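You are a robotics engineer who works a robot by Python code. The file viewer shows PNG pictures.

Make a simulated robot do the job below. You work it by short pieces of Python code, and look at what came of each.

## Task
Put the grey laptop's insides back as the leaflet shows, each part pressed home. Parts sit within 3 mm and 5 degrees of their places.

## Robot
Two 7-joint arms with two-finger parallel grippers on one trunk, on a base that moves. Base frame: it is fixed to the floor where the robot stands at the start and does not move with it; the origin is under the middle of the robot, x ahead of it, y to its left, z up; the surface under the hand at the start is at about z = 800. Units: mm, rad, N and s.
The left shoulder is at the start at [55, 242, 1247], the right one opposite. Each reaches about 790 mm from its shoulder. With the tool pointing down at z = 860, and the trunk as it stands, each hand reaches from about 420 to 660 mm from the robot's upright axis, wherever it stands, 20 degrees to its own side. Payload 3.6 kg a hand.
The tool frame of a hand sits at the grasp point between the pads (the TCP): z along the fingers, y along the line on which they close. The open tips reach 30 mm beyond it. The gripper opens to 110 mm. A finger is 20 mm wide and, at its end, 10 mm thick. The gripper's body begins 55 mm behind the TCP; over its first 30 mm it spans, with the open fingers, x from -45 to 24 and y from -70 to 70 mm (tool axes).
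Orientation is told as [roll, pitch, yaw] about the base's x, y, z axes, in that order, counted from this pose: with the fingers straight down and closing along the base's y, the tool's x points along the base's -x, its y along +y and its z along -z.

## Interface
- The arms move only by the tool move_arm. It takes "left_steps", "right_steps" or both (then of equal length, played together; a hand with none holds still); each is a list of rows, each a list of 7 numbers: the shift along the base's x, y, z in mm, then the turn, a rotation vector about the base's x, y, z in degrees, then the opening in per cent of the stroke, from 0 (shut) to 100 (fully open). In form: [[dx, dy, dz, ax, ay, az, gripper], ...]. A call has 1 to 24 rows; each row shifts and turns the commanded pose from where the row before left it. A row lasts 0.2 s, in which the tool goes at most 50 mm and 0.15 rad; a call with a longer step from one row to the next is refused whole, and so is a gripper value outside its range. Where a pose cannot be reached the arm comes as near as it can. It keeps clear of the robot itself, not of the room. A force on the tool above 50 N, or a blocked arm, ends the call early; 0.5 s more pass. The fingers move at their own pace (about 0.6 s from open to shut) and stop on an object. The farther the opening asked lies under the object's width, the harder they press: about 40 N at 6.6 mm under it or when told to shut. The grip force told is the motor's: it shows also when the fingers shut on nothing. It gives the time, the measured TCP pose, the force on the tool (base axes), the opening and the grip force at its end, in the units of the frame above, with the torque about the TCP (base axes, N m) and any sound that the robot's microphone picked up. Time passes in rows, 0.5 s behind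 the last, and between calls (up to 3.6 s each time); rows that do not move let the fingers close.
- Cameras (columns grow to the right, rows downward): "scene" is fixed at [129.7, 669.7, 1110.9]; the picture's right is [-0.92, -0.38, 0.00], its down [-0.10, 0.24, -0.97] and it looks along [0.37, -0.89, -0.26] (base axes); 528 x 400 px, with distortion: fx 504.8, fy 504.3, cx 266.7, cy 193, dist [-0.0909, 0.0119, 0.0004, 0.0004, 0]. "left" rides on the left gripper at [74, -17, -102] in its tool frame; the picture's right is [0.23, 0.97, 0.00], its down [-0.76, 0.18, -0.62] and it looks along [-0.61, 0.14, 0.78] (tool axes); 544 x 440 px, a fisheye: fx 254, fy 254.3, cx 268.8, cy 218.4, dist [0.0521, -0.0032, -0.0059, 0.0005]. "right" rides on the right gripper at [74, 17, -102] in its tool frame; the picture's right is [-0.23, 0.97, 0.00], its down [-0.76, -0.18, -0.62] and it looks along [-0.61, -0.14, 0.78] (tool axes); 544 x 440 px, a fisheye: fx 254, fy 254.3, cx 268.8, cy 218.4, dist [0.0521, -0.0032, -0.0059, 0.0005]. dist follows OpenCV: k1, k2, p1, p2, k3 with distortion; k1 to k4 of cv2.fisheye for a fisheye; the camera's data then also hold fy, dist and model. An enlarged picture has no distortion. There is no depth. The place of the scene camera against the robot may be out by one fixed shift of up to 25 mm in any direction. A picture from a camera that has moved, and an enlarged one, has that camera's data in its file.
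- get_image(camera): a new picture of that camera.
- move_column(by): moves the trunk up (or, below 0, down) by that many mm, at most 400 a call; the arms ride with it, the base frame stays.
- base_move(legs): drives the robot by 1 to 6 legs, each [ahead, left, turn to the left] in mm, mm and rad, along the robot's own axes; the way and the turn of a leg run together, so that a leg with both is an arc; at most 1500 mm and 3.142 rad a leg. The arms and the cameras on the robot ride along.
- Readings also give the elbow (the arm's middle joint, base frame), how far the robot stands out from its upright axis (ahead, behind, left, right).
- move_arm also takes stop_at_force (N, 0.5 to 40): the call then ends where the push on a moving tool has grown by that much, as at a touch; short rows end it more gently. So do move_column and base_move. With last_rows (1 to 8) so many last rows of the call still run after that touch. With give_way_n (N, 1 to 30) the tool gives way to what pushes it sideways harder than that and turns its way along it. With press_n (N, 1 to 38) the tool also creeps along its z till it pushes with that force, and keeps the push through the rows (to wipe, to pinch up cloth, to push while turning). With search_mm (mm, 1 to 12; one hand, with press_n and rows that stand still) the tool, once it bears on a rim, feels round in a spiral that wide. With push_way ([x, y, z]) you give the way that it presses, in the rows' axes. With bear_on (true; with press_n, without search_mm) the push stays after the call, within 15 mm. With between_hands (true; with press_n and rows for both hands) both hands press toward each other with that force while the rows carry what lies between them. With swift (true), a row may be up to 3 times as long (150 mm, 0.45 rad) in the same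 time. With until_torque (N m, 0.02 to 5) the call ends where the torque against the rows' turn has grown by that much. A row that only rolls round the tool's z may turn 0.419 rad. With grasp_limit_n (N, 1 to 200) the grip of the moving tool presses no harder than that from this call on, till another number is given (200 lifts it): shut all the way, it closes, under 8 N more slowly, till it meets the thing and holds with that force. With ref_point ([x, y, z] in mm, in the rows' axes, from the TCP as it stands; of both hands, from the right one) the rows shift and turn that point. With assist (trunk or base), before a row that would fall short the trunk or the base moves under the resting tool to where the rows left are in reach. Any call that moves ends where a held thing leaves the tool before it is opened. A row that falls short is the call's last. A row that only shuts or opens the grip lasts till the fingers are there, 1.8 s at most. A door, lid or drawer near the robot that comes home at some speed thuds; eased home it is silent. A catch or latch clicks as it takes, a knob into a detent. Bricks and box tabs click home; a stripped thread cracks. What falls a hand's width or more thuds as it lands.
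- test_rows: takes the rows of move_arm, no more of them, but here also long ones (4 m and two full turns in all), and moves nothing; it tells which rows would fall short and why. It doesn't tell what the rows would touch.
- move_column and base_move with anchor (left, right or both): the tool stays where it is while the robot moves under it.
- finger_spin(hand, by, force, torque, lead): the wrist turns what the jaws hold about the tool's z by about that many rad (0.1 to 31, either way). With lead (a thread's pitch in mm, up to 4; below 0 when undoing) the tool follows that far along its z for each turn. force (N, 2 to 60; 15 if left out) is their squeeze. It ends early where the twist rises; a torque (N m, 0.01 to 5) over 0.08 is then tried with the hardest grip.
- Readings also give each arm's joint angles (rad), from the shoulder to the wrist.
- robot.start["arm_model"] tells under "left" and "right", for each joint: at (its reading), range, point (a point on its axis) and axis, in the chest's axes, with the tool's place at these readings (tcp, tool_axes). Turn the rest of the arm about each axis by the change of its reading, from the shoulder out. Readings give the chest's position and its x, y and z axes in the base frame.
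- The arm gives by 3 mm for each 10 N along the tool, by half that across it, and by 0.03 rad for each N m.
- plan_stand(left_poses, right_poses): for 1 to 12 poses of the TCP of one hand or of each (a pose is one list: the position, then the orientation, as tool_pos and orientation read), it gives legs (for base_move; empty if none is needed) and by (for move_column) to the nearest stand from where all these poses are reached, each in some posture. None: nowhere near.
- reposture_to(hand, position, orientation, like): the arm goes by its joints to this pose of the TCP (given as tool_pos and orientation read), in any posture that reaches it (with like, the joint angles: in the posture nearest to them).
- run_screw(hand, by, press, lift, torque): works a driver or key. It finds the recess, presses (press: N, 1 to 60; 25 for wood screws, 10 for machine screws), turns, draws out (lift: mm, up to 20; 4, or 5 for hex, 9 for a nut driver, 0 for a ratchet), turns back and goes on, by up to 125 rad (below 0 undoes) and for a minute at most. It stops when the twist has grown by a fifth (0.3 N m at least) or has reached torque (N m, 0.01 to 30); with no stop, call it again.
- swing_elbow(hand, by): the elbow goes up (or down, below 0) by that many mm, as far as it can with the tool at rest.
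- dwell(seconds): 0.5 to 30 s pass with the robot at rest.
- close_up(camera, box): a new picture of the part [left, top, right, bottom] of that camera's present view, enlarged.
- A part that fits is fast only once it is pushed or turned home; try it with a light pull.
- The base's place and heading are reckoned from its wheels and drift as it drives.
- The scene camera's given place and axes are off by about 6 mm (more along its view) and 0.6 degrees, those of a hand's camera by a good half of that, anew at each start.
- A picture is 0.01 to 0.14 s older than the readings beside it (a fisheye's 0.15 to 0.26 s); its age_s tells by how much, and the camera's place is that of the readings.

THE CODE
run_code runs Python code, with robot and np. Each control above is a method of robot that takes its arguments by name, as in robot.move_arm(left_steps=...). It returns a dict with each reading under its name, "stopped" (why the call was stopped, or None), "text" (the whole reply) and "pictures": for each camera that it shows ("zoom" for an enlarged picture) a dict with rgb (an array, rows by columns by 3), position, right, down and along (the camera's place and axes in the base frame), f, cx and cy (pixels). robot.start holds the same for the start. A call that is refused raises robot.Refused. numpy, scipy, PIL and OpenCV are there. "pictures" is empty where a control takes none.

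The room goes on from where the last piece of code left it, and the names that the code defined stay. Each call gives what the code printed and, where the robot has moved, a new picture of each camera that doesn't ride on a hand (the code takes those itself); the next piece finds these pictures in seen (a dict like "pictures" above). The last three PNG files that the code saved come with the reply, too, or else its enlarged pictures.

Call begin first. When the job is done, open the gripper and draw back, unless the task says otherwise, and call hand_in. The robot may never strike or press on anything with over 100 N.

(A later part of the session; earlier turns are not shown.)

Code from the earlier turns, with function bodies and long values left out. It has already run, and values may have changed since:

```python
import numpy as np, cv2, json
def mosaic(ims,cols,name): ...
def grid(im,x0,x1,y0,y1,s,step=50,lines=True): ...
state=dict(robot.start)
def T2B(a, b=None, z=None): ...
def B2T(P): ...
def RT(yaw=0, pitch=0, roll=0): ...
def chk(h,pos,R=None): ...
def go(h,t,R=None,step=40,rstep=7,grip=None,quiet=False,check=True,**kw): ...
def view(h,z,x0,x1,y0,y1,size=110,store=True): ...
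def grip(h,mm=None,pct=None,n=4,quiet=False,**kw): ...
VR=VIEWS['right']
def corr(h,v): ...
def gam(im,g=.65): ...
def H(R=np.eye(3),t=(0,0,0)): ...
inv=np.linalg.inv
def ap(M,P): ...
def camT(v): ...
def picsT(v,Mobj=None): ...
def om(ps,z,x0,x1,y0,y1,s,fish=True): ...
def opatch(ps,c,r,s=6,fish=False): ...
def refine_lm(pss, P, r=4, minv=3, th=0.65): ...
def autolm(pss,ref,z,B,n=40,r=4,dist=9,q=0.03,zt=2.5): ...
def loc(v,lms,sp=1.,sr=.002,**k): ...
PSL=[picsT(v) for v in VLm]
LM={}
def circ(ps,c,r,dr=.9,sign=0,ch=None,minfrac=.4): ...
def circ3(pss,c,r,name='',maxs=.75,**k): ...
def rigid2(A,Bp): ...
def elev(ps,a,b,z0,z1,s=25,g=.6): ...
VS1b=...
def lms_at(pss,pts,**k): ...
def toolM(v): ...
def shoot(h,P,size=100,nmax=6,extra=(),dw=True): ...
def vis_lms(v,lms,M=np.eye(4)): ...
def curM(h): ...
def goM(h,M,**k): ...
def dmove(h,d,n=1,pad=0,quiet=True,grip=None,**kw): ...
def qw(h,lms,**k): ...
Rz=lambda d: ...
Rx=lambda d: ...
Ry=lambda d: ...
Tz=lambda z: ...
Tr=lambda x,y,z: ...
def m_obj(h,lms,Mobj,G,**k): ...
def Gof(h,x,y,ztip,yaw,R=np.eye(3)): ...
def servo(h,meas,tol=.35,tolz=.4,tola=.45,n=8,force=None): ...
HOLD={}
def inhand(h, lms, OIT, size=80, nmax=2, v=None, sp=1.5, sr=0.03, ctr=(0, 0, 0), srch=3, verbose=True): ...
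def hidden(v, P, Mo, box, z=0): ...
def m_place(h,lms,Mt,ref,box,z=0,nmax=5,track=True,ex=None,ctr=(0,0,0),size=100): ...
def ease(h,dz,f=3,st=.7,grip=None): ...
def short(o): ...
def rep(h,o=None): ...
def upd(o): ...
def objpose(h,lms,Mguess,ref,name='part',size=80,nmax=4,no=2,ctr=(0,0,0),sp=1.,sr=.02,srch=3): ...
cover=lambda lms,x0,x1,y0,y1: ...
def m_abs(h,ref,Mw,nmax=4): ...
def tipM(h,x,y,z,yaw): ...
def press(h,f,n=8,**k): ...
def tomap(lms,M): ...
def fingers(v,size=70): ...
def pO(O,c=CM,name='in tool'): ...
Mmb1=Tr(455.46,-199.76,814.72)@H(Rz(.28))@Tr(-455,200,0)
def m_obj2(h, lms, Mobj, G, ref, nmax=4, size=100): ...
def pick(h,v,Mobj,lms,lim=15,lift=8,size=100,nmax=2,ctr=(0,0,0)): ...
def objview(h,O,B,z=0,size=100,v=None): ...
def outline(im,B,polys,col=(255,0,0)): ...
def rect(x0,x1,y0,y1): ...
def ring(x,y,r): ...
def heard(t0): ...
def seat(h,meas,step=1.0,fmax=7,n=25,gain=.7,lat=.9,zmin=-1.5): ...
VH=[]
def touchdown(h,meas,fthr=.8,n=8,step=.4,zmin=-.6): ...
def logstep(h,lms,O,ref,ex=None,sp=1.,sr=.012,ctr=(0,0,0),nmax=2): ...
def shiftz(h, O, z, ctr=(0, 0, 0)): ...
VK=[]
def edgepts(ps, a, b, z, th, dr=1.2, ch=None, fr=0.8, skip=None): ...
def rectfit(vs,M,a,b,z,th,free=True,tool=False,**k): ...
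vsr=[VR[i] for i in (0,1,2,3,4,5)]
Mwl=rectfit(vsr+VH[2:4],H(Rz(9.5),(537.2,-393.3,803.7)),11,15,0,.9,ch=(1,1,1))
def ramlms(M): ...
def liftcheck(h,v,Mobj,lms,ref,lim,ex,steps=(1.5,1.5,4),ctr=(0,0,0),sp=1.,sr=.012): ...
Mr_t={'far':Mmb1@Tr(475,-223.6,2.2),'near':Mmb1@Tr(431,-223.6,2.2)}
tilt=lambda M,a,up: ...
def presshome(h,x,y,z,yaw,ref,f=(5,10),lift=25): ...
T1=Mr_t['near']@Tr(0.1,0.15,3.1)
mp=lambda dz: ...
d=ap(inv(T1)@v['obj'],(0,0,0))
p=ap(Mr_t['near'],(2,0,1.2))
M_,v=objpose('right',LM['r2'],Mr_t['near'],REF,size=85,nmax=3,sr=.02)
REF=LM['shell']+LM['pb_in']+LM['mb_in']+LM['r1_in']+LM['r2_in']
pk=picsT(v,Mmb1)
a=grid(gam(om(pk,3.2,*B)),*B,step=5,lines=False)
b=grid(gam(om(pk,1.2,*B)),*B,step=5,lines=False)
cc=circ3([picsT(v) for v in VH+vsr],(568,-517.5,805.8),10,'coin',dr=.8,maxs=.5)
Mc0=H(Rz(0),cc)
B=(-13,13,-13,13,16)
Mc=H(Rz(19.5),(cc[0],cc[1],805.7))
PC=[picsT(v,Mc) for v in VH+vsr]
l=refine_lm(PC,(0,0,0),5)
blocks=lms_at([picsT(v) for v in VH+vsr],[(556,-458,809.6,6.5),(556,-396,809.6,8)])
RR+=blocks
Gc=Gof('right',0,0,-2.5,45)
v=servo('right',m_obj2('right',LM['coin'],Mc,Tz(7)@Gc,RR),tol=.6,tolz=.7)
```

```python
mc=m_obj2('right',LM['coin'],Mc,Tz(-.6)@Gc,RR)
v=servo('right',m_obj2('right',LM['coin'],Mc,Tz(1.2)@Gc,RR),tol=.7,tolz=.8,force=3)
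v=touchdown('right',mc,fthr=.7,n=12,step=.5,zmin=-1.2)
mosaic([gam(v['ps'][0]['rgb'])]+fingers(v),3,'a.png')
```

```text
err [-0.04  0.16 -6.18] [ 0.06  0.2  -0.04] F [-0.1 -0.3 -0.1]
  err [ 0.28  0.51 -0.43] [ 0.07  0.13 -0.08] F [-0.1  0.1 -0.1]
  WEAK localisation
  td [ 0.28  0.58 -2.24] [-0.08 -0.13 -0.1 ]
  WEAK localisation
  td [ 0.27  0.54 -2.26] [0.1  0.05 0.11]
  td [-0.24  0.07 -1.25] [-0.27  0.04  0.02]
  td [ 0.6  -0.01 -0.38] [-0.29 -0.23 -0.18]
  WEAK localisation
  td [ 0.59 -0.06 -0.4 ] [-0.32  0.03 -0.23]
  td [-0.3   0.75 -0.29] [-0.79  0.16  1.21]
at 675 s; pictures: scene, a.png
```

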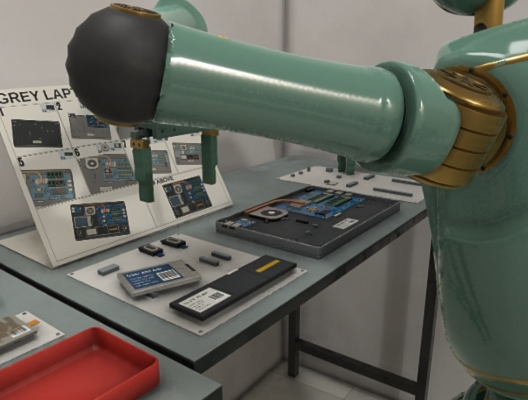

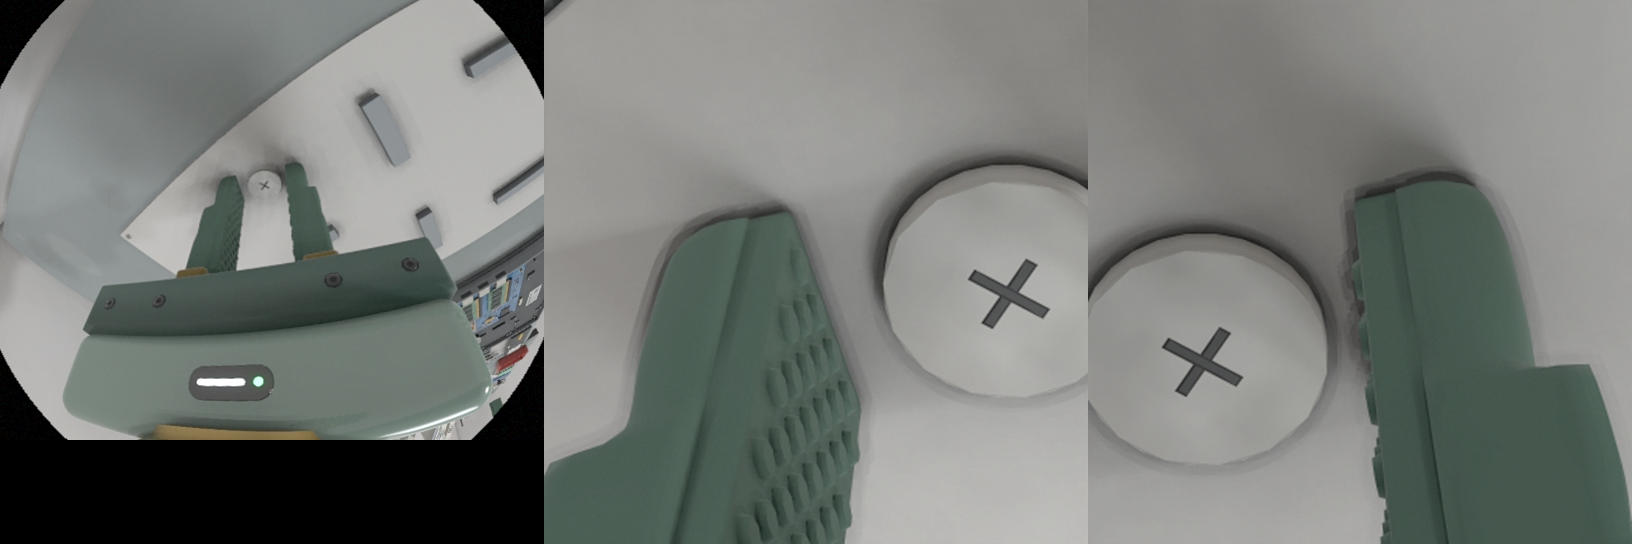

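```python
O=shiftz('right',inv(toolM(v))@Mc,26.2); pO(O,(0,0,0),'before')
grip('right',pct=0,n=9,grasp_limit_n=18)
def coinfit(O):
    v=shoot('right',[],nmax=0,extra=[list(ap(curM('right')@O,(0,0,0)))+[60]])
    for it in range(2):
        ps,_=objview('right',O,None,v=v); im=opatch(ps,(0,0,0),6,20).astype(np.float32).mean(-1)
        m=im<(np.median(im)+im.min())/2; ii,jj=np.nonzero(m); x=6-(ii+.5)/20; y=6-(jj+.5)/20; cx,cy=x.mean(),y.mean()
        z4=(((x-cx)+1j*(y-cy))**4).sum(); a=np.degrees(np.angle(z4))/4
        O=O@H(Rz(a),(cx,cy,0))
    pO(O,(0,0,0)); return O,v
O,v=coinfit(O)
for s in (1.5,1.5,5):
    dmove('right',[0,0,s],n=2,quiet=False); O,v=coinfit(O)
upd(robot.dwell(seconds=3)); O,v=coinfit(O); rep('right')
ps,_=objview('right',O,None,v=v); B=(-14,14,-14,14,20)
mosaic([gam(v['ps'][1]['rgb']),outline(gam(om(ps,0,*B)),B,[ring(0,0,10)])],2,'a.png')
```

```text
before [-0.42  0.7  26.2 ] [-179.89   -0.08 -134.98]
right T=[ 567.1 -515.5  832.4] o=[ 0.1 -0.1 64.6] F=[-1.7 -1.   1.8] open=19.0 gf=15.4
  in tool [-0.34  0.23 26.2 ] [-179.89   -0.08 -135.43]
right T=[ 567.  -515.3  833. ] o=[-0.1 -0.1 64.6] F=[ 0.2 -0.3  0.3] open=19.1 gf=14.9
  in tool [-0.34  0.23 26.2 ] [-179.89   -0.08 -135.47]
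right T=[ 568.  -515.5  833.9] o=[ 0.1 -0.1 64.6] F=[ 0.2  1.2 -0.6] open=19.1 gf=14.5
  in tool [-0.34  0.23 26.2 ] [-179.89   -0.08 -135.43]
right T=[ 568.4 -514.8  838.7] o=[ 0.   0.  64.5] F=[-0.7 -1.  -0.2] open=19.1 gf=15.6
  in tool [-0.33  0.23 26.2 ] [-179.89   -0.08 -135.45]
  in tool [-0.34  0.23 26.2 ] [-179.89   -0.08 -135.48]
right T=[ 568.4 -514.9  838.4] o=[ 0.1 -0.1 64.7] F=[ 0.4  0.1 -0.1] open=19.1 gf=15.0
at 686 s; pictures: scene, a.png
```

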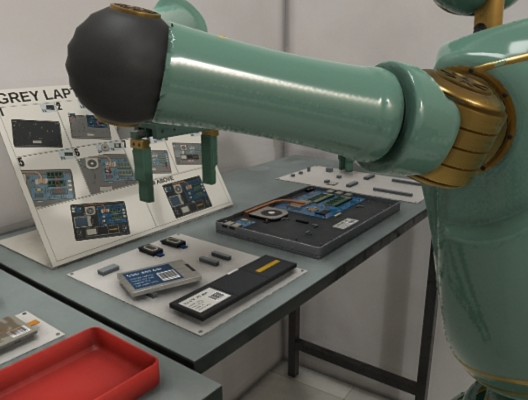

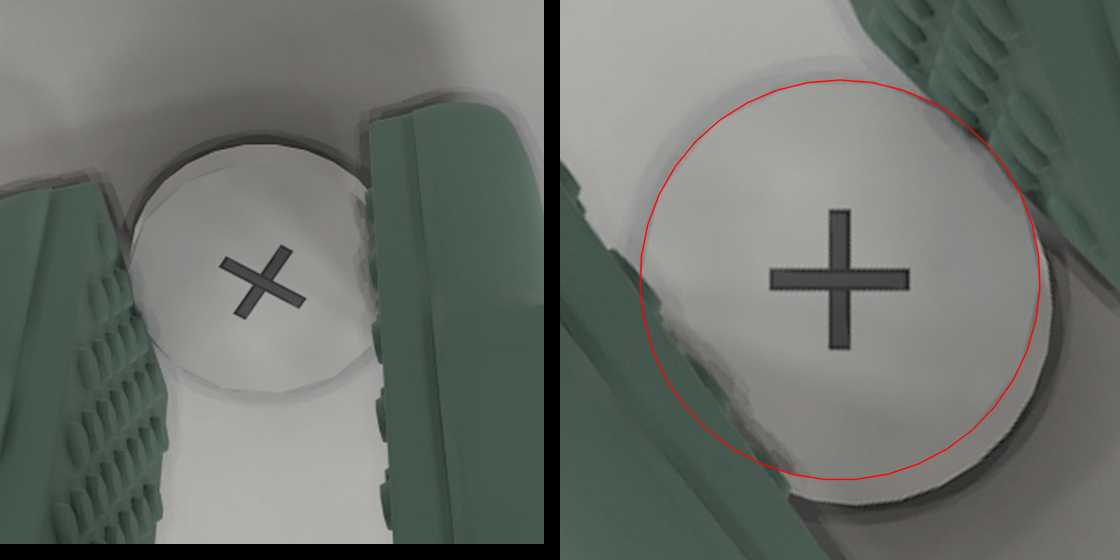

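```python
HOLD['right']=O
Mc_t=Mmb1@Tr(440.9,-143.5,4.2); T1=Mc_t@Tr(0,0,2.05)
dmove('right',[0,0,28],n=4)
goM('right',Tz(20)@T1@inv(HOLD['right']),step=15)
CB=(-10,10,-10,10)
mp=lambda dz:m_place('right',LM['coin'],Tz(dz)@T1,REF,CB,ex=[(0,0,0,70)],track=False,nmax=3)
v=servo('right',mp(4),tol=.5,tolz=.8,tola=.45); print(len(v['last'][0]))
HOLD['right'],_=coinfit(O)
v=seat('right',mp(0),step=.7,fmax=.9,lat=.5,zmin=-1.8)
pO(inv(Mc_t)@v['obj'],(0,0,0),'rel seat')
mosaic([gam(v['ps'][i]['rgb']) for i in (0,1)],2,'a.png')
```

```text
right T=[ 440.8 -140.6  866.9] o=[-0.2  0.1 44.7] F=[0.3 0.5 0.4] open=19.1 gf=15.5
  err [ -1.02  -0.85 -15.93] [-0.08 -0.01  0.17] F [ 0.3 -0.2  0.2]
  err [-0.14 -0.34 -0.25] [-0.04 -0.07  0.17] F [ 0.  -0.3  0.1]
73
  in tool [-0.36  0.23 26.2 ] [-179.89   -0.08 -135.47]
  d [-0.22 -0.38 -4.36] [-0.04 -0.06  0.19] F [-0.   0.1 -0.4] gf 14.9
  d [-0.64  0.05 -3.2 ] [-0.07 -0.06  0.18] F [-0.3 -0.3  0.6] gf 15.6
  d [ 0.21 -0.26 -3.6 ] [-0.05 -0.06  0.18] F [ 0.3 -0.1 -0. ] gf 15.2
  d [-0.36 -0.36 -2.97] [-0.04 -0.03  0.18] F [ 0.1 -0.3  0. ] gf 15.5
  d [-0.37 -0.34 -3.  ] [-0.04 -0.03  0.18] F [-0.1 -0.1  0.1] gf 15.3
  d [-0.13  0.22 -2.45] [-0.07 -0.06  0.17] F [0.1 0.1 0.1] gf 15.1
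  d [-0.14  0.21 -2.48] [-0.08 -0.06  0.17] F [ 0.2  0.1 -0.1] gf 14.8
  d [-0.03 -0.14 -1.29] [-0.06 -0.04  0.2 ] F [-0.1 -0.2 -0. ] gf 15.8
  d [ 0.01 -0.15 -1.32] [-0.06 -0.04  0.19] F [ 0.1 -0.1  0.1] gf 15.1
  d [ 0.1  -0.49 -0.21] [-0.08 -0.05  0.17] F [ 0.2 -0.3  0. ] gf 15.0
  d [0.34 0.02 0.24] [-0.1  -0.05  0.18] F [-0.1 -0.1  0.2] gf 14.9
  d [-0.12 -0.05  0.23] [-0.1  -0.07  0.17] F [-0.2 -0.4  1.7] gf 15.0
  rel seat [0.09 0.09 1.82] [ 0.1   0.07 -0.17]
at 706 s; pictures: scene, a.png
```

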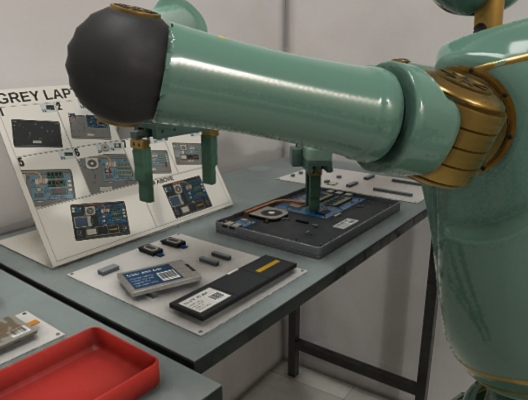

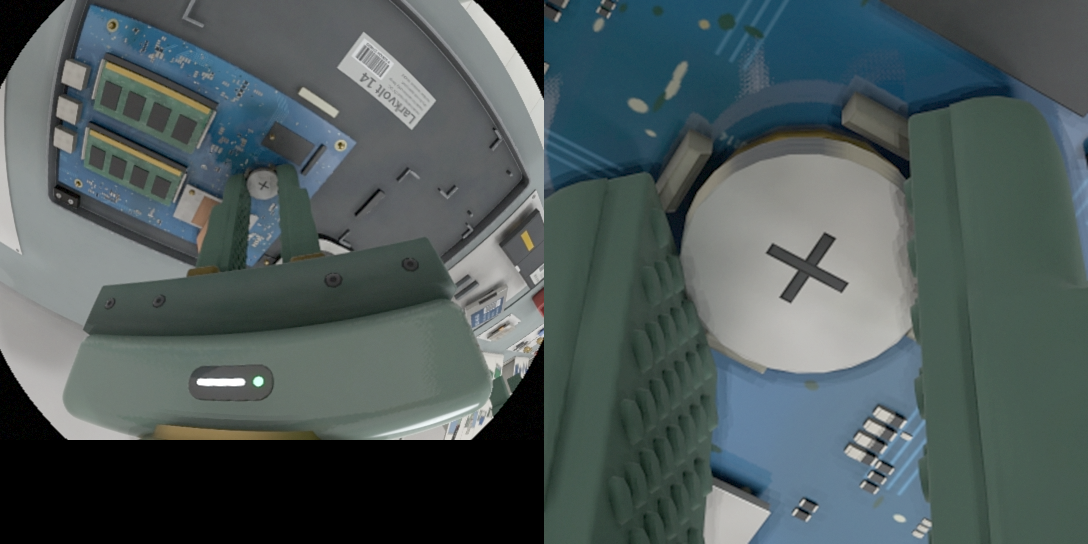

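```python
grip('right',23.5,n=3)
dmove('right',[0,0,12],n=4,quiet=False)
M_,v=objpose('right',LM['coin'],Mc_t,REF,size=60,no=1,nmax=3,sr=.02); pO(inv(Mc_t)@M_,(0,0,0),'rel seat')
a=gam(v['ps'][1]['rgb']); d=ap(inv(Mc_t)@M_,(0,0,0))
if np.hypot(d[0],d[1])<.8:
    p=ap(Mc_t,(0,0,0)); presshome('right',*p,45,REF)
    grip('right',40,quiet=True)
    M_,v=objpose('right',LM['coin'],Mc_t,REF,size=60,no=1,nmax=3,sr=.02); pO(inv(Mc_t)@M_,(0,0,0),'rel seat')
mosaic([a,gam(v['ps'][1]['rgb'])],2,'a.png')
```

```text
right T=[ 441.  -141.8  847. ] o=[-0.1  0.1 44.8] F=[-0.8  0.3 -0.2] open=23.6 gf=0.1
right T=[ 441.  -140.8  858.1] o=[-0.1  0.1 44.8] F=[-0.2  0.4 -0.1] open=23.6 gf=0.2
  fit n=81/84 med=0.08 dx= [-0.93  0.84  0.03] drot(deg) [-0.01 -0.05  0.19]
  fit n=5/5 med=0.02 dx= [ 0.19 -0.1   0.33] drot(deg) [ 0.17 -0.16 -0.19]
  part [ 441.27 -143.42  819.25] [ 0.17 -0.16  0.09]
  rel seat [ 0.19 -0.1   0.33] [ 0.17 -0.16 -0.19]
  err [-0.32  0.77 -5.04] [ 0.07 -0.01  0.36] F [ 0.1 -0.3 -0.1]
  err [ 0.56 -0.07 -0.46] [ 0.07 -0.08  0.37] F [ 0.1  0.  -0.3]
   ##  heard : snap
right T=[ 440.5 -140.4  848. ] o=[ 0.   0.1 44.8] F=[-1.2 -1.3  1.4] open=0.0 gf=30.9 STOP:stopped in row 9 (right hand): the force on the tool changed by as much as was asked; the commanded pose now l
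right T=[ 440.5 -140.3  847.9] o=[-0.1  0.  44.8] F=[-0.4 -2.4  6.7] open=0.0 gf=30.7
  F [-0.7 -2.6  6.8]
right T=[ 440.5 -140.2  847.9] o=[-0.1 -0.2 44.8] F=[ 0.2  0.3 11.2] open=0.0 gf=30.7
  F [ 0.1  0.2 10.9]
  tip z 818.77 heard ['snap']
  fit n=93/95 med=0.09 dx= [ 0.15 -0.39 -0.12] drot(deg) [0.1  0.04 0.16]
  fit n=5/5 med=0.02 dx= [-0.    0.02  0.26] drot(deg) [ 0.17 -0.16 -0.22]
  part [ 441.08 -143.31  819.18] [ 0.17 -0.16  0.06]
  rel seat [-0.    0.02  0.26] [ 0.17 -0.16 -0.22]
at 724 s; pictures: scene, a.png
```

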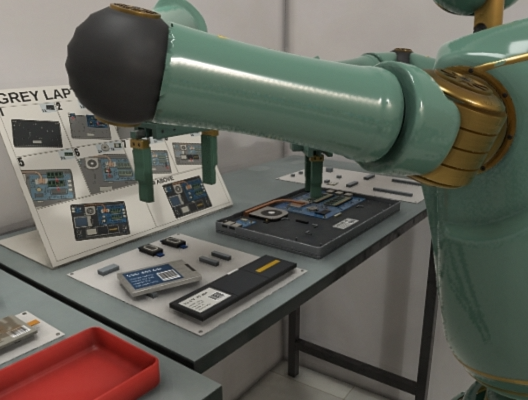

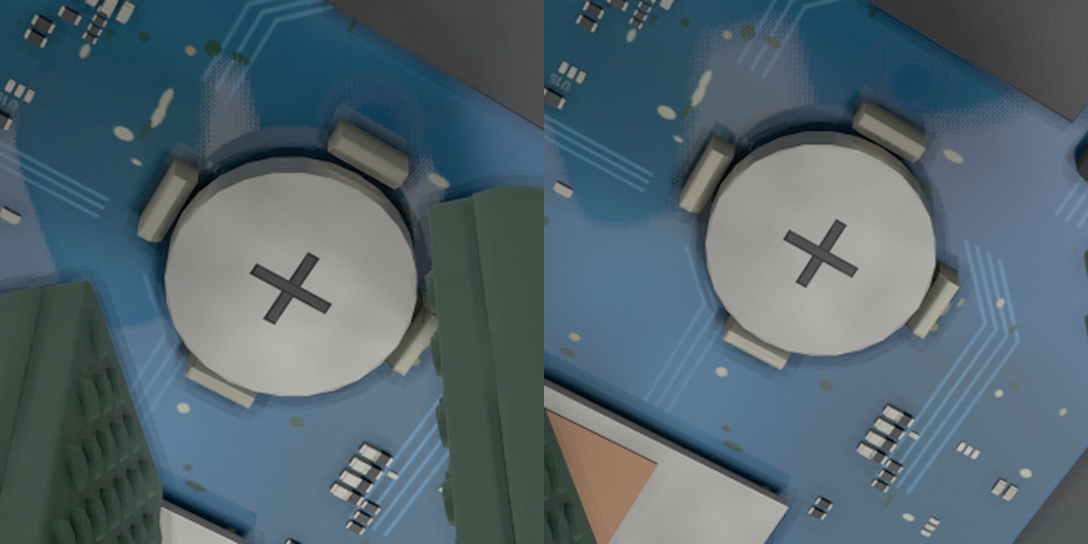

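```python
Mwl=Mwl@Tr(0,-.1,0); PW=[picsT(v,Mwl) for v in VH[2:5]+vsr]
LM['w']=autolm(PW,PW[1],1.4,(-8,8,-6,10),n=14,r=2.5,dist=3,zt=.4,q=.01)+lms_at(PW,[(0,-11.1,0,3),(9.5,13,0,2),(-9.5,13,0,2),(10,-14.5,0,2),(-10,-14.5,0,2)]); print(np.round([l['P'][2] for l in LM['w']],2))
wh=circ3(PW,(0,-11.1,0),1.85,'hole',dr=.5,maxs=.5)
RR=[l for l in LM['matR'] if abs(l['P'][0]-568)>5]
Gw=Gof('right',-1,0,-.8,0)
go('right',[500,-300,900],RT(20),grip=38/1.1,quiet=True)
goM('right',Tz(35)@Mwl@Gw)
v=servo('right',m_obj2('right',LM['w'],Mwl,Tz(10)@Gw,RR),tol=.5,tolz=.8,tola=.3); print(len(v['last'][0]),np.round(v['last'][1],2))
v=servo('right',m_obj2('right',LM['w'],Mwl,Tz(2)@Gw,RR),tol=.6,tolz=.8,tola=.3,force=2.5)
v=touchdown('right',m_obj2('right',LM['w'],Mwl,Gw,RR),fthr=1.2,n=12,step=.5,zmin=-1.2); pO(inv(toolM(v))@Mwl,(0,0,0))
mosaic([gam(v['ps'][0]['rgb'])]+fingers(v),3,'a.png')
```

```text
(0, -11.1, 0) (array([  0.08, -10.9 ,  -0.63]), np.int64(9), np.float64(0.03))
(9.5, 13, 0) (array([ 9.54, 12.86, -0.34]), np.int64(9), np.float64(0.08))
(-9.5, 13, 0) (array([-9.53, 13.08, -0.43]), np.int64(6), np.float64(0.07))
(10, -14.5, 0) (array([ 10.17, -14.15,  -0.67]), np.int64(9), np.float64(0.1))
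(-10, -14.5, 0) (array([ -9.88, -14.12,  -0.62]), np.int64(8), np.float64(0.05))
[ 1.49  1.5   1.49  1.46  1.48  1.52 -0.63 -0.34 -0.43 -0.67 -0.62]
hole [  0.   -10.94  -0.55] dia 3.43 n=5 e=0.01
right T=[ 538.1 -393.2  865.9] o=[-0.2 -0.3  9.7] F=[-0.  -0.3  0.5] open=38.3 gf=0.1
  err [ -1.84   1.41 -25.05] [ 0.2   0.23 -0.18] F [0.1 0.2 0.1]
  err [ 2.48  0.34 -0.03] [ 0.16  0.14 -0.08] F [-0.1 -0.2 -0.2]
  err [-1.4  -0.67  0.06] [ 0.21  0.15 -0.13] F [-0.5  0.2  0. ]
  err [ 0.15  0.1  -0.18] [-0.19 -0.15 -0.18] F [0.1 0.2 0.4]
9 [0.03 0.09 0.09 0.13 0.08 0.35 0.23 0.03 0.26]
  err [ 0.14  0.03 -8.2 ] [-0.18 -0.15 -0.18] F [-0.4 -0.2  0.5]
  err [-0.08 -0.04  0.36] [-0.28 -0.2  -0.18] F [ 0.2 -0.1 -0.4]
  td [-0.08  0.05 -1.84] [ 0.23 -0.15  0.16]
  td [-0.3   0.75 -1.63] [-0.1  -0.09  0.03]
  td [-0.31  0.69 -1.66] [0.04 0.13 0.03]
  td [ 0.42  0.53 -0.62] [0.27 0.35 0.13]
  td [-0.16  0.38  0.05] [-0.06  0.18  0.3 ]
  td [-0.56  0.47  0.42] [-0.3  -0.12  0.7 ]
  td [-0.65  0.1   0.78] [0.26 1.17 1.74]
  in tool [-0.41  0.24 27.67] [-179.94    0.09  179.66]
at 746 s; pictures: scene, a.png
```

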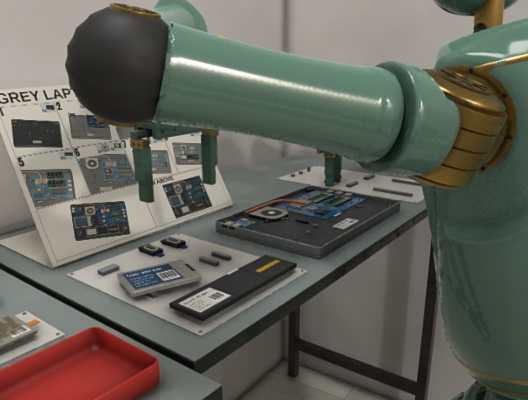

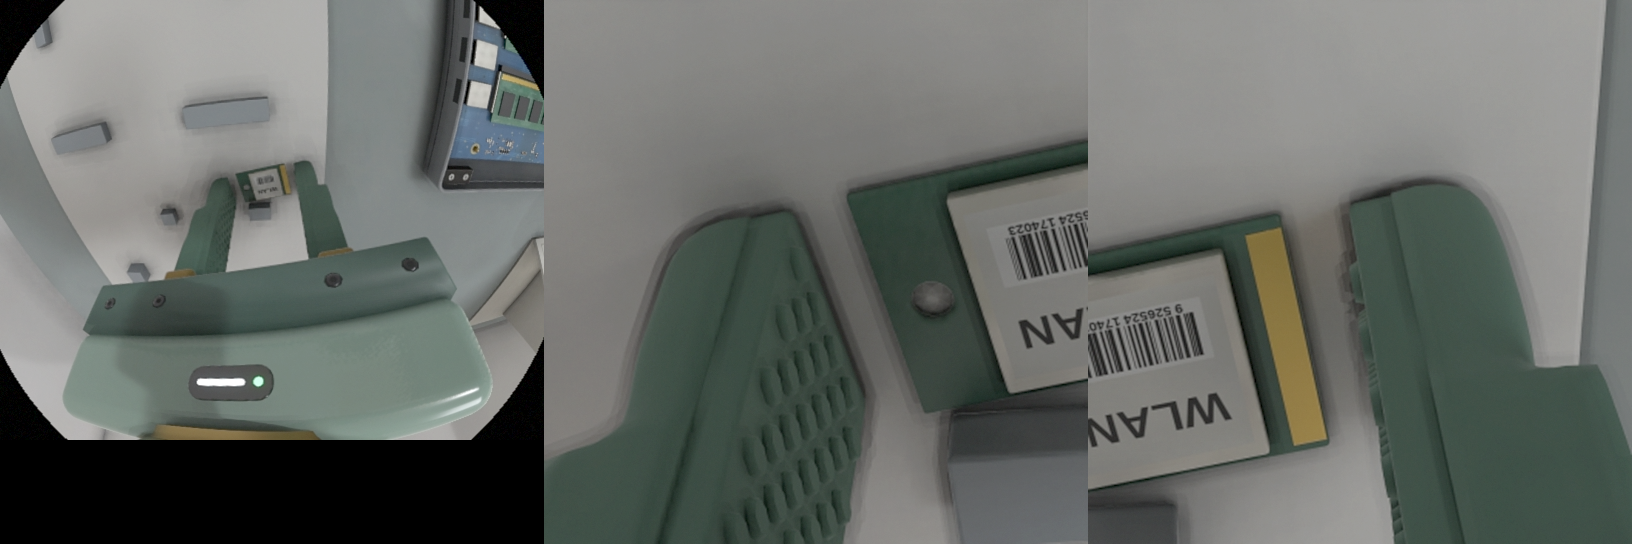

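```python
EXW=[(0,0,0,70)]
try:
    v=liftcheck('right',v,Mwl,LM['w'],RR,11,EXW,steps=(1.2,1.2,1.5,3),sp=.7,sr=.02)
except Exception as e: print('EXC',e); v=shoot('right',[],nmax=0,extra=[list(Mwl[:3,3])+[70]])
mosaic([gam(v['ps'][1]['rgb'])]+fingers(v),3,'a.png')
```

```text
before [-0.41  0.24 27.67] [-179.94    0.09  179.66]
right T=[ 537.6 -390.8  832.3] o=[-0.1  0.1  9.3] F=[-0.1 -0.8  2. ] open=29.1 gf=10.0
748.9 open 29.1 gf 9.9 F [ 0.07 -0.08  1.7 ] tool [ 536.87 -392.6   832.36]  in tool [-0.6   0.29 27.78] [ 179.98   -0.2  -179.96]
750.0 open 29.1 gf 9.8 F [ 0.17  0.22 -0.03] tool [ 536.95 -392.61  832.01]  in tool [-0.66  0.27 27.89] [ 179.87   -0.3  -179.89]
751.1 open 29.1 gf 9.8 F [ 0.22  0.05 -0.4 ] tool [ 538.   -392.48  834.33]  in tool [-0.67  0.27 27.86] [ 179.85   -0.27 -179.9 ]
752.2 open 29.1 gf 10.0 F [ 0.14 -0.16  0.01] tool [ 537.23 -392.76  835.1 ]  in tool [-0.69  0.32 27.8 ] [ 179.85   -0.18 -179.92]
753.4 open 29.1 gf 9.6 F [-0.26  0.31  0.39] tool [ 535.04 -391.34  837.48]  in tool [-0.67  0.29 27.85] [ 179.85   -0.26 -179.91]
757.0 open 29.1 gf 10.1 F [-0.21 -0.35 -0.05] tool [ 535.04 -391.33  837.38]  in tool [-0.67  0.29 27.85] [ 179.87   -0.25 -179.9 ]
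at 757 s; pictures: scene, a.png
```

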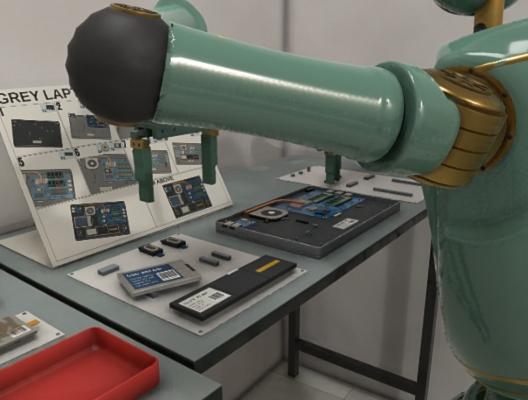

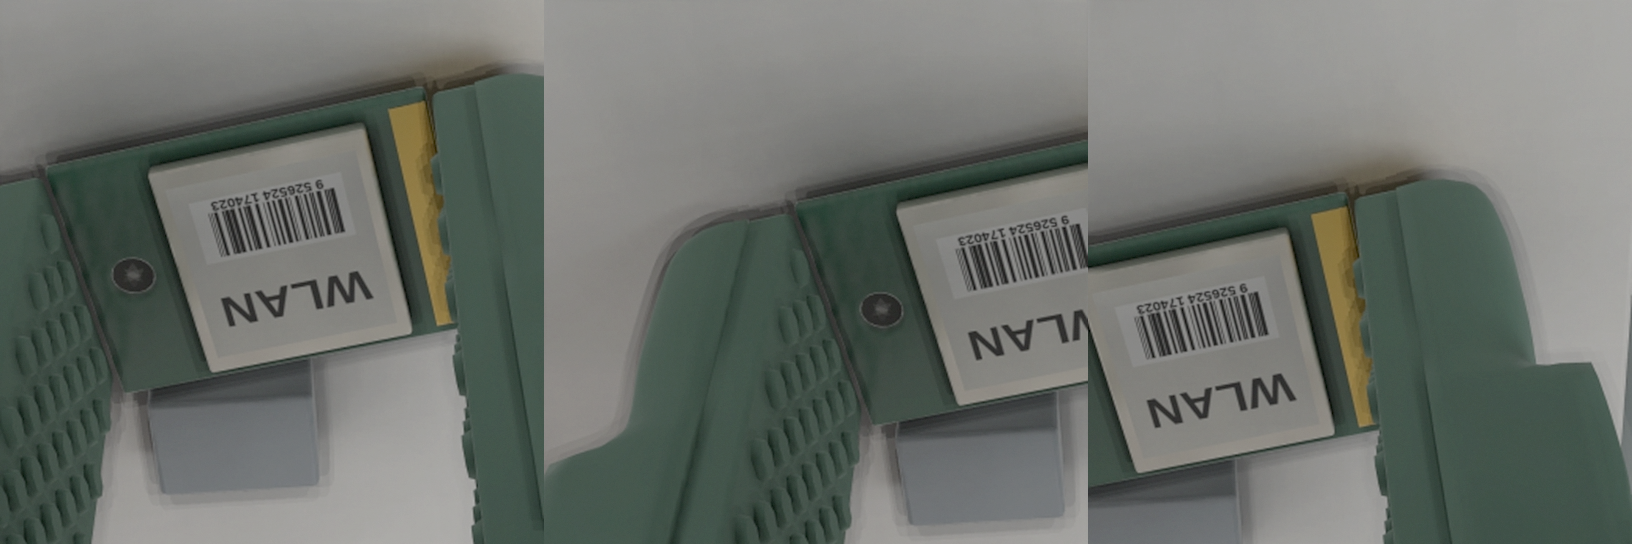

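```python
Mw_t=Mmb1@Tr(413.0,-143.6,2.4); T1=Mw_t@Tr(0,15,2.2)@H(Rx(3))@Tr(0,-15,0)
Ofix=HOLD['right'].copy()
dmove('right',[0,0,22],n=6)
goM('right',Tz(13)@T1@inv(HOLD['right']),step=11,rstep=2)
WB=(-11,11,-15,15)
mp=lambda dz:m_place('right',LM['w'],Tz(dz)@T1,REF,WB,ex=EXW,track=False,nmax=3)
v=servo('right',mp(4.5),tol=.45,tolz=.7,tola=.4); print(len(v['last'][0]))
O3,_=inhand('right',LM['w'],Ofix,v=v,sp=.7,sr=.02,verbose=False); pO(O3,(0,0,0)); pO(Ofix,(0,0,0))
ps,_=objview('right',Ofix,None,v=v); print(circ(ps,(0,-10.94,-.4),1.75,dr=.5,minfrac=.2))
mosaic([gam(v['ps'][i]['rgb']) for i in (0,1)],2,'a.png')
```

```text
right T=[ 411.  -146.9  861.4] o=[3.4 0.1 0.3] F=[-0.2 -0.9  0.4] open=29.1 gf=9.6
  err [  0.73   2.52 -10.06] [-0.26 -0.45  0.26] F [ 0.1  0.  -0. ]
  err [-0.02 -0.61  0.1 ] [-0.11  0.04  0.29] F [-0.   0.1 -0.1]
  err [-1.32  0.18  0.6 ] [-0.13 -0.01 -0.19] F [-0.   0.3  0.3]
  err [-0.42 -0.11  0.14] [-0.13  0.03 -0.21] F [ 0.  -0.2 -0.2]
53
  in tool [-0.72  0.29 27.9 ] [ 179.78   -0.25 -179.89]
  in tool [-0.67  0.29 27.85] [ 179.87   -0.25 -179.9 ]
(array([ -0.06278884, -10.89820532,  -0.4       ]), np.float64(1.570363541165558), np.float64(0.9166666666666666))
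at 768 s; pictures: scene, a.png
```

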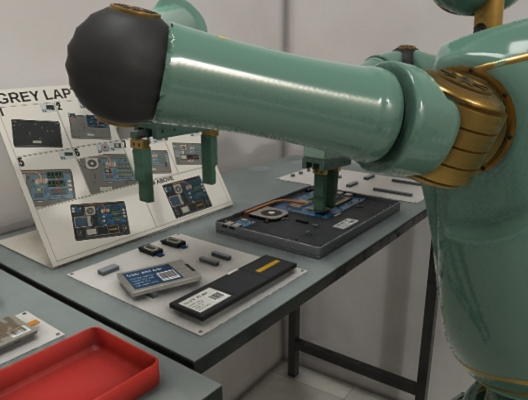

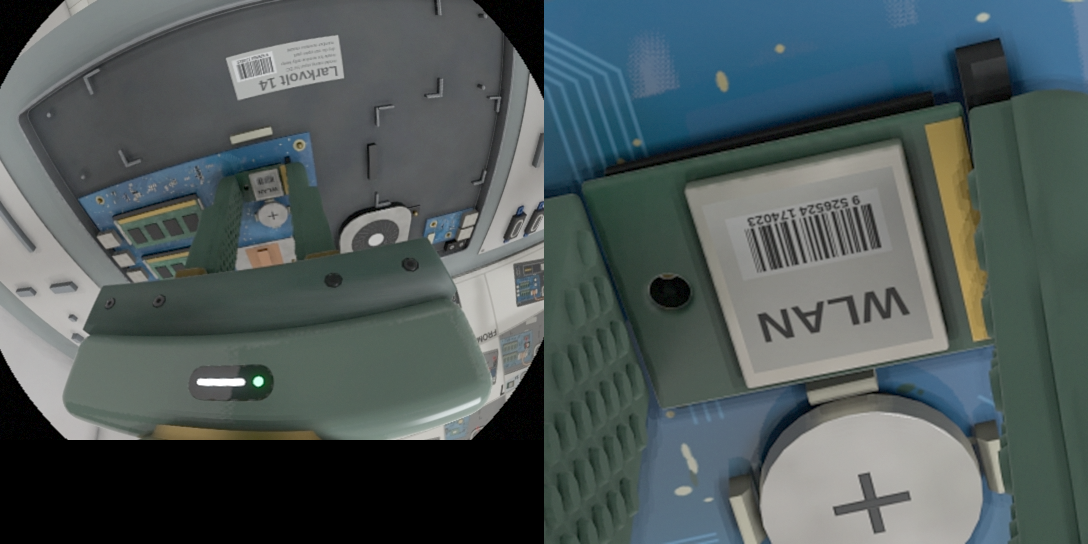

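```python
v=seat('right',mp(0),step=.6,fmax=1.0,lat=.5,zmin=-.8,n=30)
O3,_=inhand('right',LM['w'],Ofix,v=v,sp=.7,sr=.02,verbose=False); pO(O3,(0,0,0))
pO(inv(Mw_t)@toolM(v)@O3,(0,0,0),'rel seat')
mosaic([gam(v['ps'][i]['rgb']) for i in (0,1)],2,'a.png')
```

```text
d [-0.42 -0.11 -4.32] [-0.13  0.03 -0.21] F [ 0.5 -0.2 -0.1] gf 10.1
  d [-0.43 -0.09 -4.33] [-0.13  0.02 -0.21] F [-0.1  0.2  0.2] gf 9.8
  d [ 0.44 -0.41 -3.67] [-0.06 -0.03 -0.2 ] F [-0.2 -0.1  0.2] gf 10.3
  d [ 0.42 -0.4  -3.69] [-0.07 -0.02 -0.21] F [ 0.1  0.2 -0.3] gf 9.7
  d [-0.07  0.15 -3.75] [-0.09 -0.   -0.19] F [ 0.1 -0.5  0.2] gf 10.5
  d [-0.42 -0.   -3.15] [-0.16  0.05 -0.23] F [-0.1 -0.1  0. ] gf 10.5
  d [-0.15  0.54 -2.55] [-0.14  0.04 -0.22] F [0.3 0.1 0. ] gf 9.1
  d [-0.22  0.47 -2.37] [-0.03  0.04 -0.21] F [-0.3 -0.1 -0. ] gf 10.0
  d [-0.05 -0.38 -2.01] [-0.14  0.04 -0.22] F [-0.2  0.8  0. ] gf 9.9
  d [ 0.15  0.18 -1.22] [-0.07  0.01 -0.21] F [0.  0.2 0.2] gf 9.9
  d [ 0.17  0.16 -1.29] [-0.08  0.06 -0.22] F [-0.  0. -0.] gf 9.7
  d [-0.29  0.07 -0.62] [-0.02  0.   -0.19] F [-0.8 -0.1  0. ] gf 9.5
  d [-0.08  0.38 -0.04] [-0.01 -0.03 -0.2 ] F [-0.1  0.8  0.1] gf 9.9
  d [ 0.07 -0.48  0.07] [-0.05 -0.01 -0.19] F [-0.1 -0.2  1.2] gf 9.2
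  in tool [-0.65  0.27 27.92] [ 179.67   -0.25 -179.92]
  rel seat [-0.1   0.51  1.27] [2.85 0.   0.21]
at 780 s; pictures: scene, a.png
```

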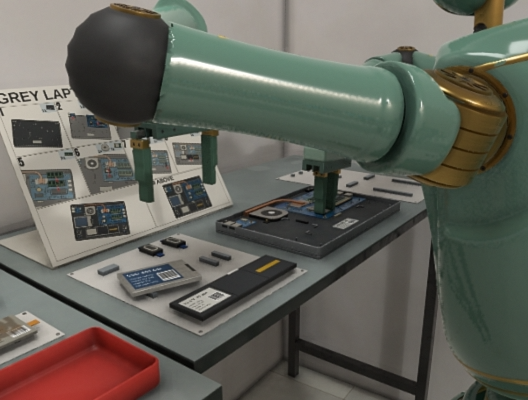

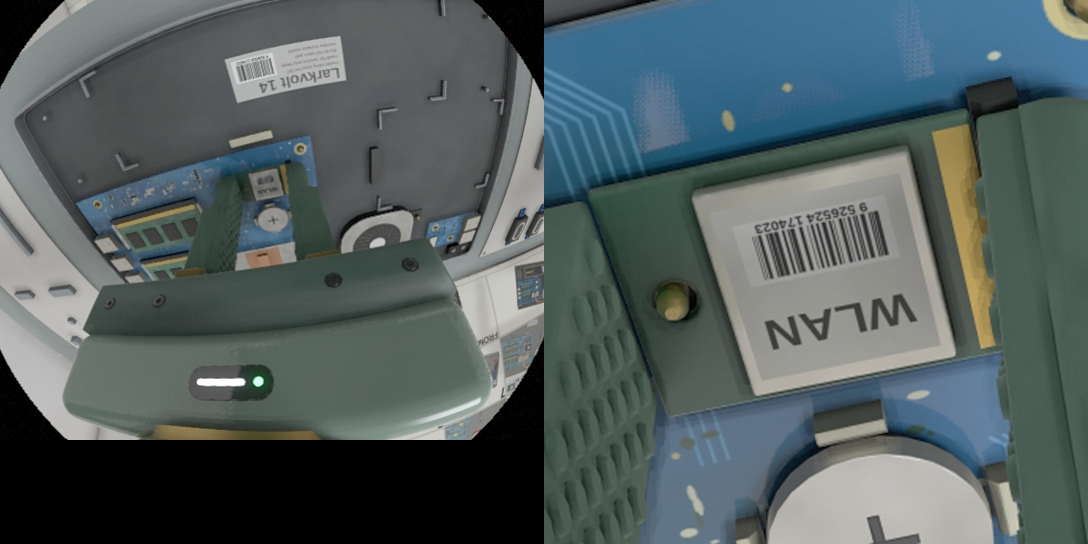

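```python
grip('right',33.5,n=3)
dmove('right',[0,0,12],n=4,quiet=False)
M_,v=objpose('right',LM['w'],Mw_t,REF,size=70,no=1,nmax=3,sr=.04); pO(inv(Mw_t)@M_,(0,0,0),'rel seat')
a=gam(v['ps'][1]['rgb']); d=ap(inv(Mw_t)@M_,(0,0,0))
if np.hypot(d[0],d[1])<.9:
    p=ap(Mw_t,(0,3,1.3)); presshome('right',*p,0,REF)
    grip('right',50,quiet=True)
    M_,v=objpose('right',LM['w'],Mw_t,REF,size=70,no=1,nmax=3,sr=.04); pO(inv(Mw_t)@M_,(0,0,0),'rel seat')
mosaic([a,gam(v['ps'][1]['rgb'])],2,'a.png')
```

```text
right T=[ 411.5 -145.   847.6] o=[ 3.2 -0.5  0.7] F=[ 0.5 -0.2  1.1] open=33.3 gf=0.1
right T=[ 411.4 -143.6  857.3] o=[ 3.2 -0.5  0.7] F=[0.4 0.  0.1] open=33.7 gf=0.1
  fit n=54/54 med=0.08 dx= [ 0.27 -0.4  -1.26] drot(deg) [ 0.01 -0.16  0.23]
  fit n=7/9 med=0.08 dx= [-0.18  0.33  0.28] drot(deg) [-0.8  -1.91 -0.12]
  part [ 413.01 -143.23  817.4 ] [-0.79 -1.91  0.17]
  rel seat [-0.18  0.33  0.28] [-0.79 -1.91 -0.11]
  err [ 1.02  4.74 -6.76] [-3.25  0.19 -0.61] F [-0.3 -0.1  0.1]
  err [-0.43 -0.3  -0.51] [0.26 0.11 0.13] F [0.1 0.1 0.6]
   ##  heard : snap
right T=[ 413.5 -139.8  849.5] o=[-0.2 -0.3  0.1] F=[-0.1  0.4  1.4] open=0.3 gf=28.4 STOP:stopped in row 6 (right hand): the force on the tool changed by as much as was asked; the commanded pose now l
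right T=[ 413.5 -139.8  849.4] o=[-0.2 -0.3  0.1] F=[-0.5 -1.   4.7] open=0.3 gf=28.2
  F [-0.9 -0.7  4.6]
right T=[ 413.6 -139.7  849.3] o=[-0.2 -0.5  0.1] F=[-0.4 -2.  11.3] open=0.3 gf=28.1
  F [-1.4 -1.5 11.9]
  tip z 818.45 heard ['snap']
  fit n=59/60 med=0.10 dx= [-0.42  0.75  0.27] drot(deg) [-0.04  0.01  0.21]
  fit n=7/7 med=0.07 dx= [ 0.27  0.08 -0.46] drot(deg) [ 0.2  -1.48 -0.4 ]
  part [ 413.46 -143.49  816.66] [ 0.2  -1.48 -0.12]
  rel seat [ 0.27  0.08 -0.46] [ 0.2  -1.48 -0.4 ]
at 797 s; pictures: scene, a.png
```

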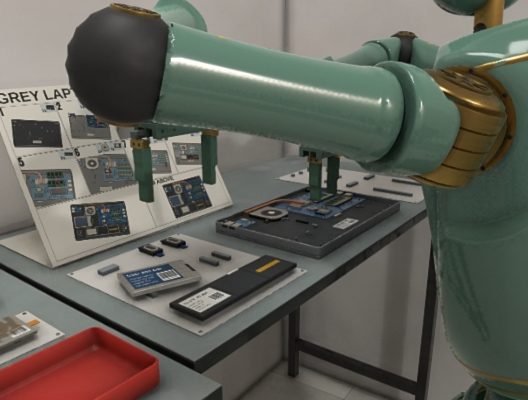

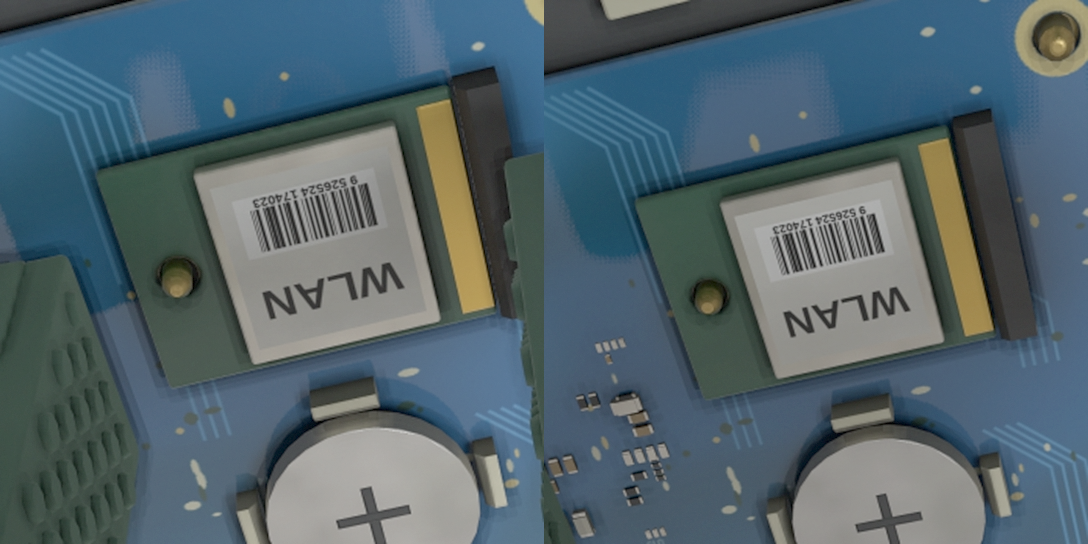

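```python
LM['w_in']=tomap(LM['w'][:6],M_)
LM['mb_in']=cover(cover(LM['mb_in'],398,455,-162,-122),412,494,-261,-186)
REF=LM['shell']+LM['pb_in']+LM['mb_in']+LM['r1_in']+LM['r2_in']
go('right',[430,-250,920],RT(0),quiet=True); go('right',[470,-450,930],RT(0),grip=100,quiet=True)
o=upd(robot.move_column(by=100)); rep('left',o); rep('right'); print(B2T(state['chest position']),B2T(state['right_elbow']))
for tt,y in (([352,-262,845],0),([352,-262,845],-180),([350,14.7,845],0),([418,-6,845],-90),([347,-120,850],-90),([542,183,835],0),([538,138,835],0),([443,252,842],-110),([340,205,842],-90)):
    print(tt,y,chk('left',T2B(np.array(tt,float)),RT(y*.999))[:200])
print(chk('right',T2B(np.array([352,-262,845.])),RT(0)))
B=(505,580,120,200,10)
mosaic([grid(gam(om(PSL[i],z,*B)),*B,step=5,lines=False) for i,z in ((1,809.6),(2,805))],2,'a.png')
l_=lms_at(PSL,[(542,182.5,809.6,9),(538,137.5,809.6,9),(565.5,181,805,4),(517,183,805,4),(561,137.5,805,4),(513,138,805,4)])
```

```text
left T=[ 451.5  200.8 1051.7] o=[-0.2  0.5 -0.2] F=[-0.7  0.1 -0.2] open=110.1 gf=0.1
right T=[ 469.5 -450.1 1027.2] o=[ 0.1  0.2 -0.1] F=[ 0.2 -0.6 -0.9] open=110.1 gf=0.1
[  37.07108513  -78.25435865 1148.9       ] [ 217.08199203 -590.23338497 1173.4       ]
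[352, -262, 845] 0 every row is in reach
[352, -262, 845] -180 every row is in reach
[350, 14.7, 845] 0 every row is in reach
[418, -6, 845] -90 every row is in reach
[347, -120, 850] -90 every row is in reach
[542, 183, 835] 0 every row is in reach
[538, 138, 835] 0 every row is in reach
[443, 252, 842] -110 every row is in reach
[340, 205, 842] -90 every row is in reach
every row is in reach
(542, 182.5, 809.6) (array([541.51, 182.6 , 810.81]), np.int64(9), np.float64(0.04))
(538, 137.5, 809.6) (array([537.54, 137.75, 810.71]), np.int64(6), np.float64(0.06))
(565.5, 181, 805) (array([565.71, 181.09, 805.44]), np.int64(3), np.float64(0.15))
(517, 183, 805) (array([517.41, 182.8 , 803.35]), np.int64(7), np.float64(0.08))
(561, 137.5, 805) (array([557.8 , 139.26, 811.54]), np.int64(4), np.float64(0.18))
(513, 138, 805) (array([513.43, 137.5 , 803.23]), np.int64(7), np.float64(0.07))
at 802 s; pictures: scene, a.png
```

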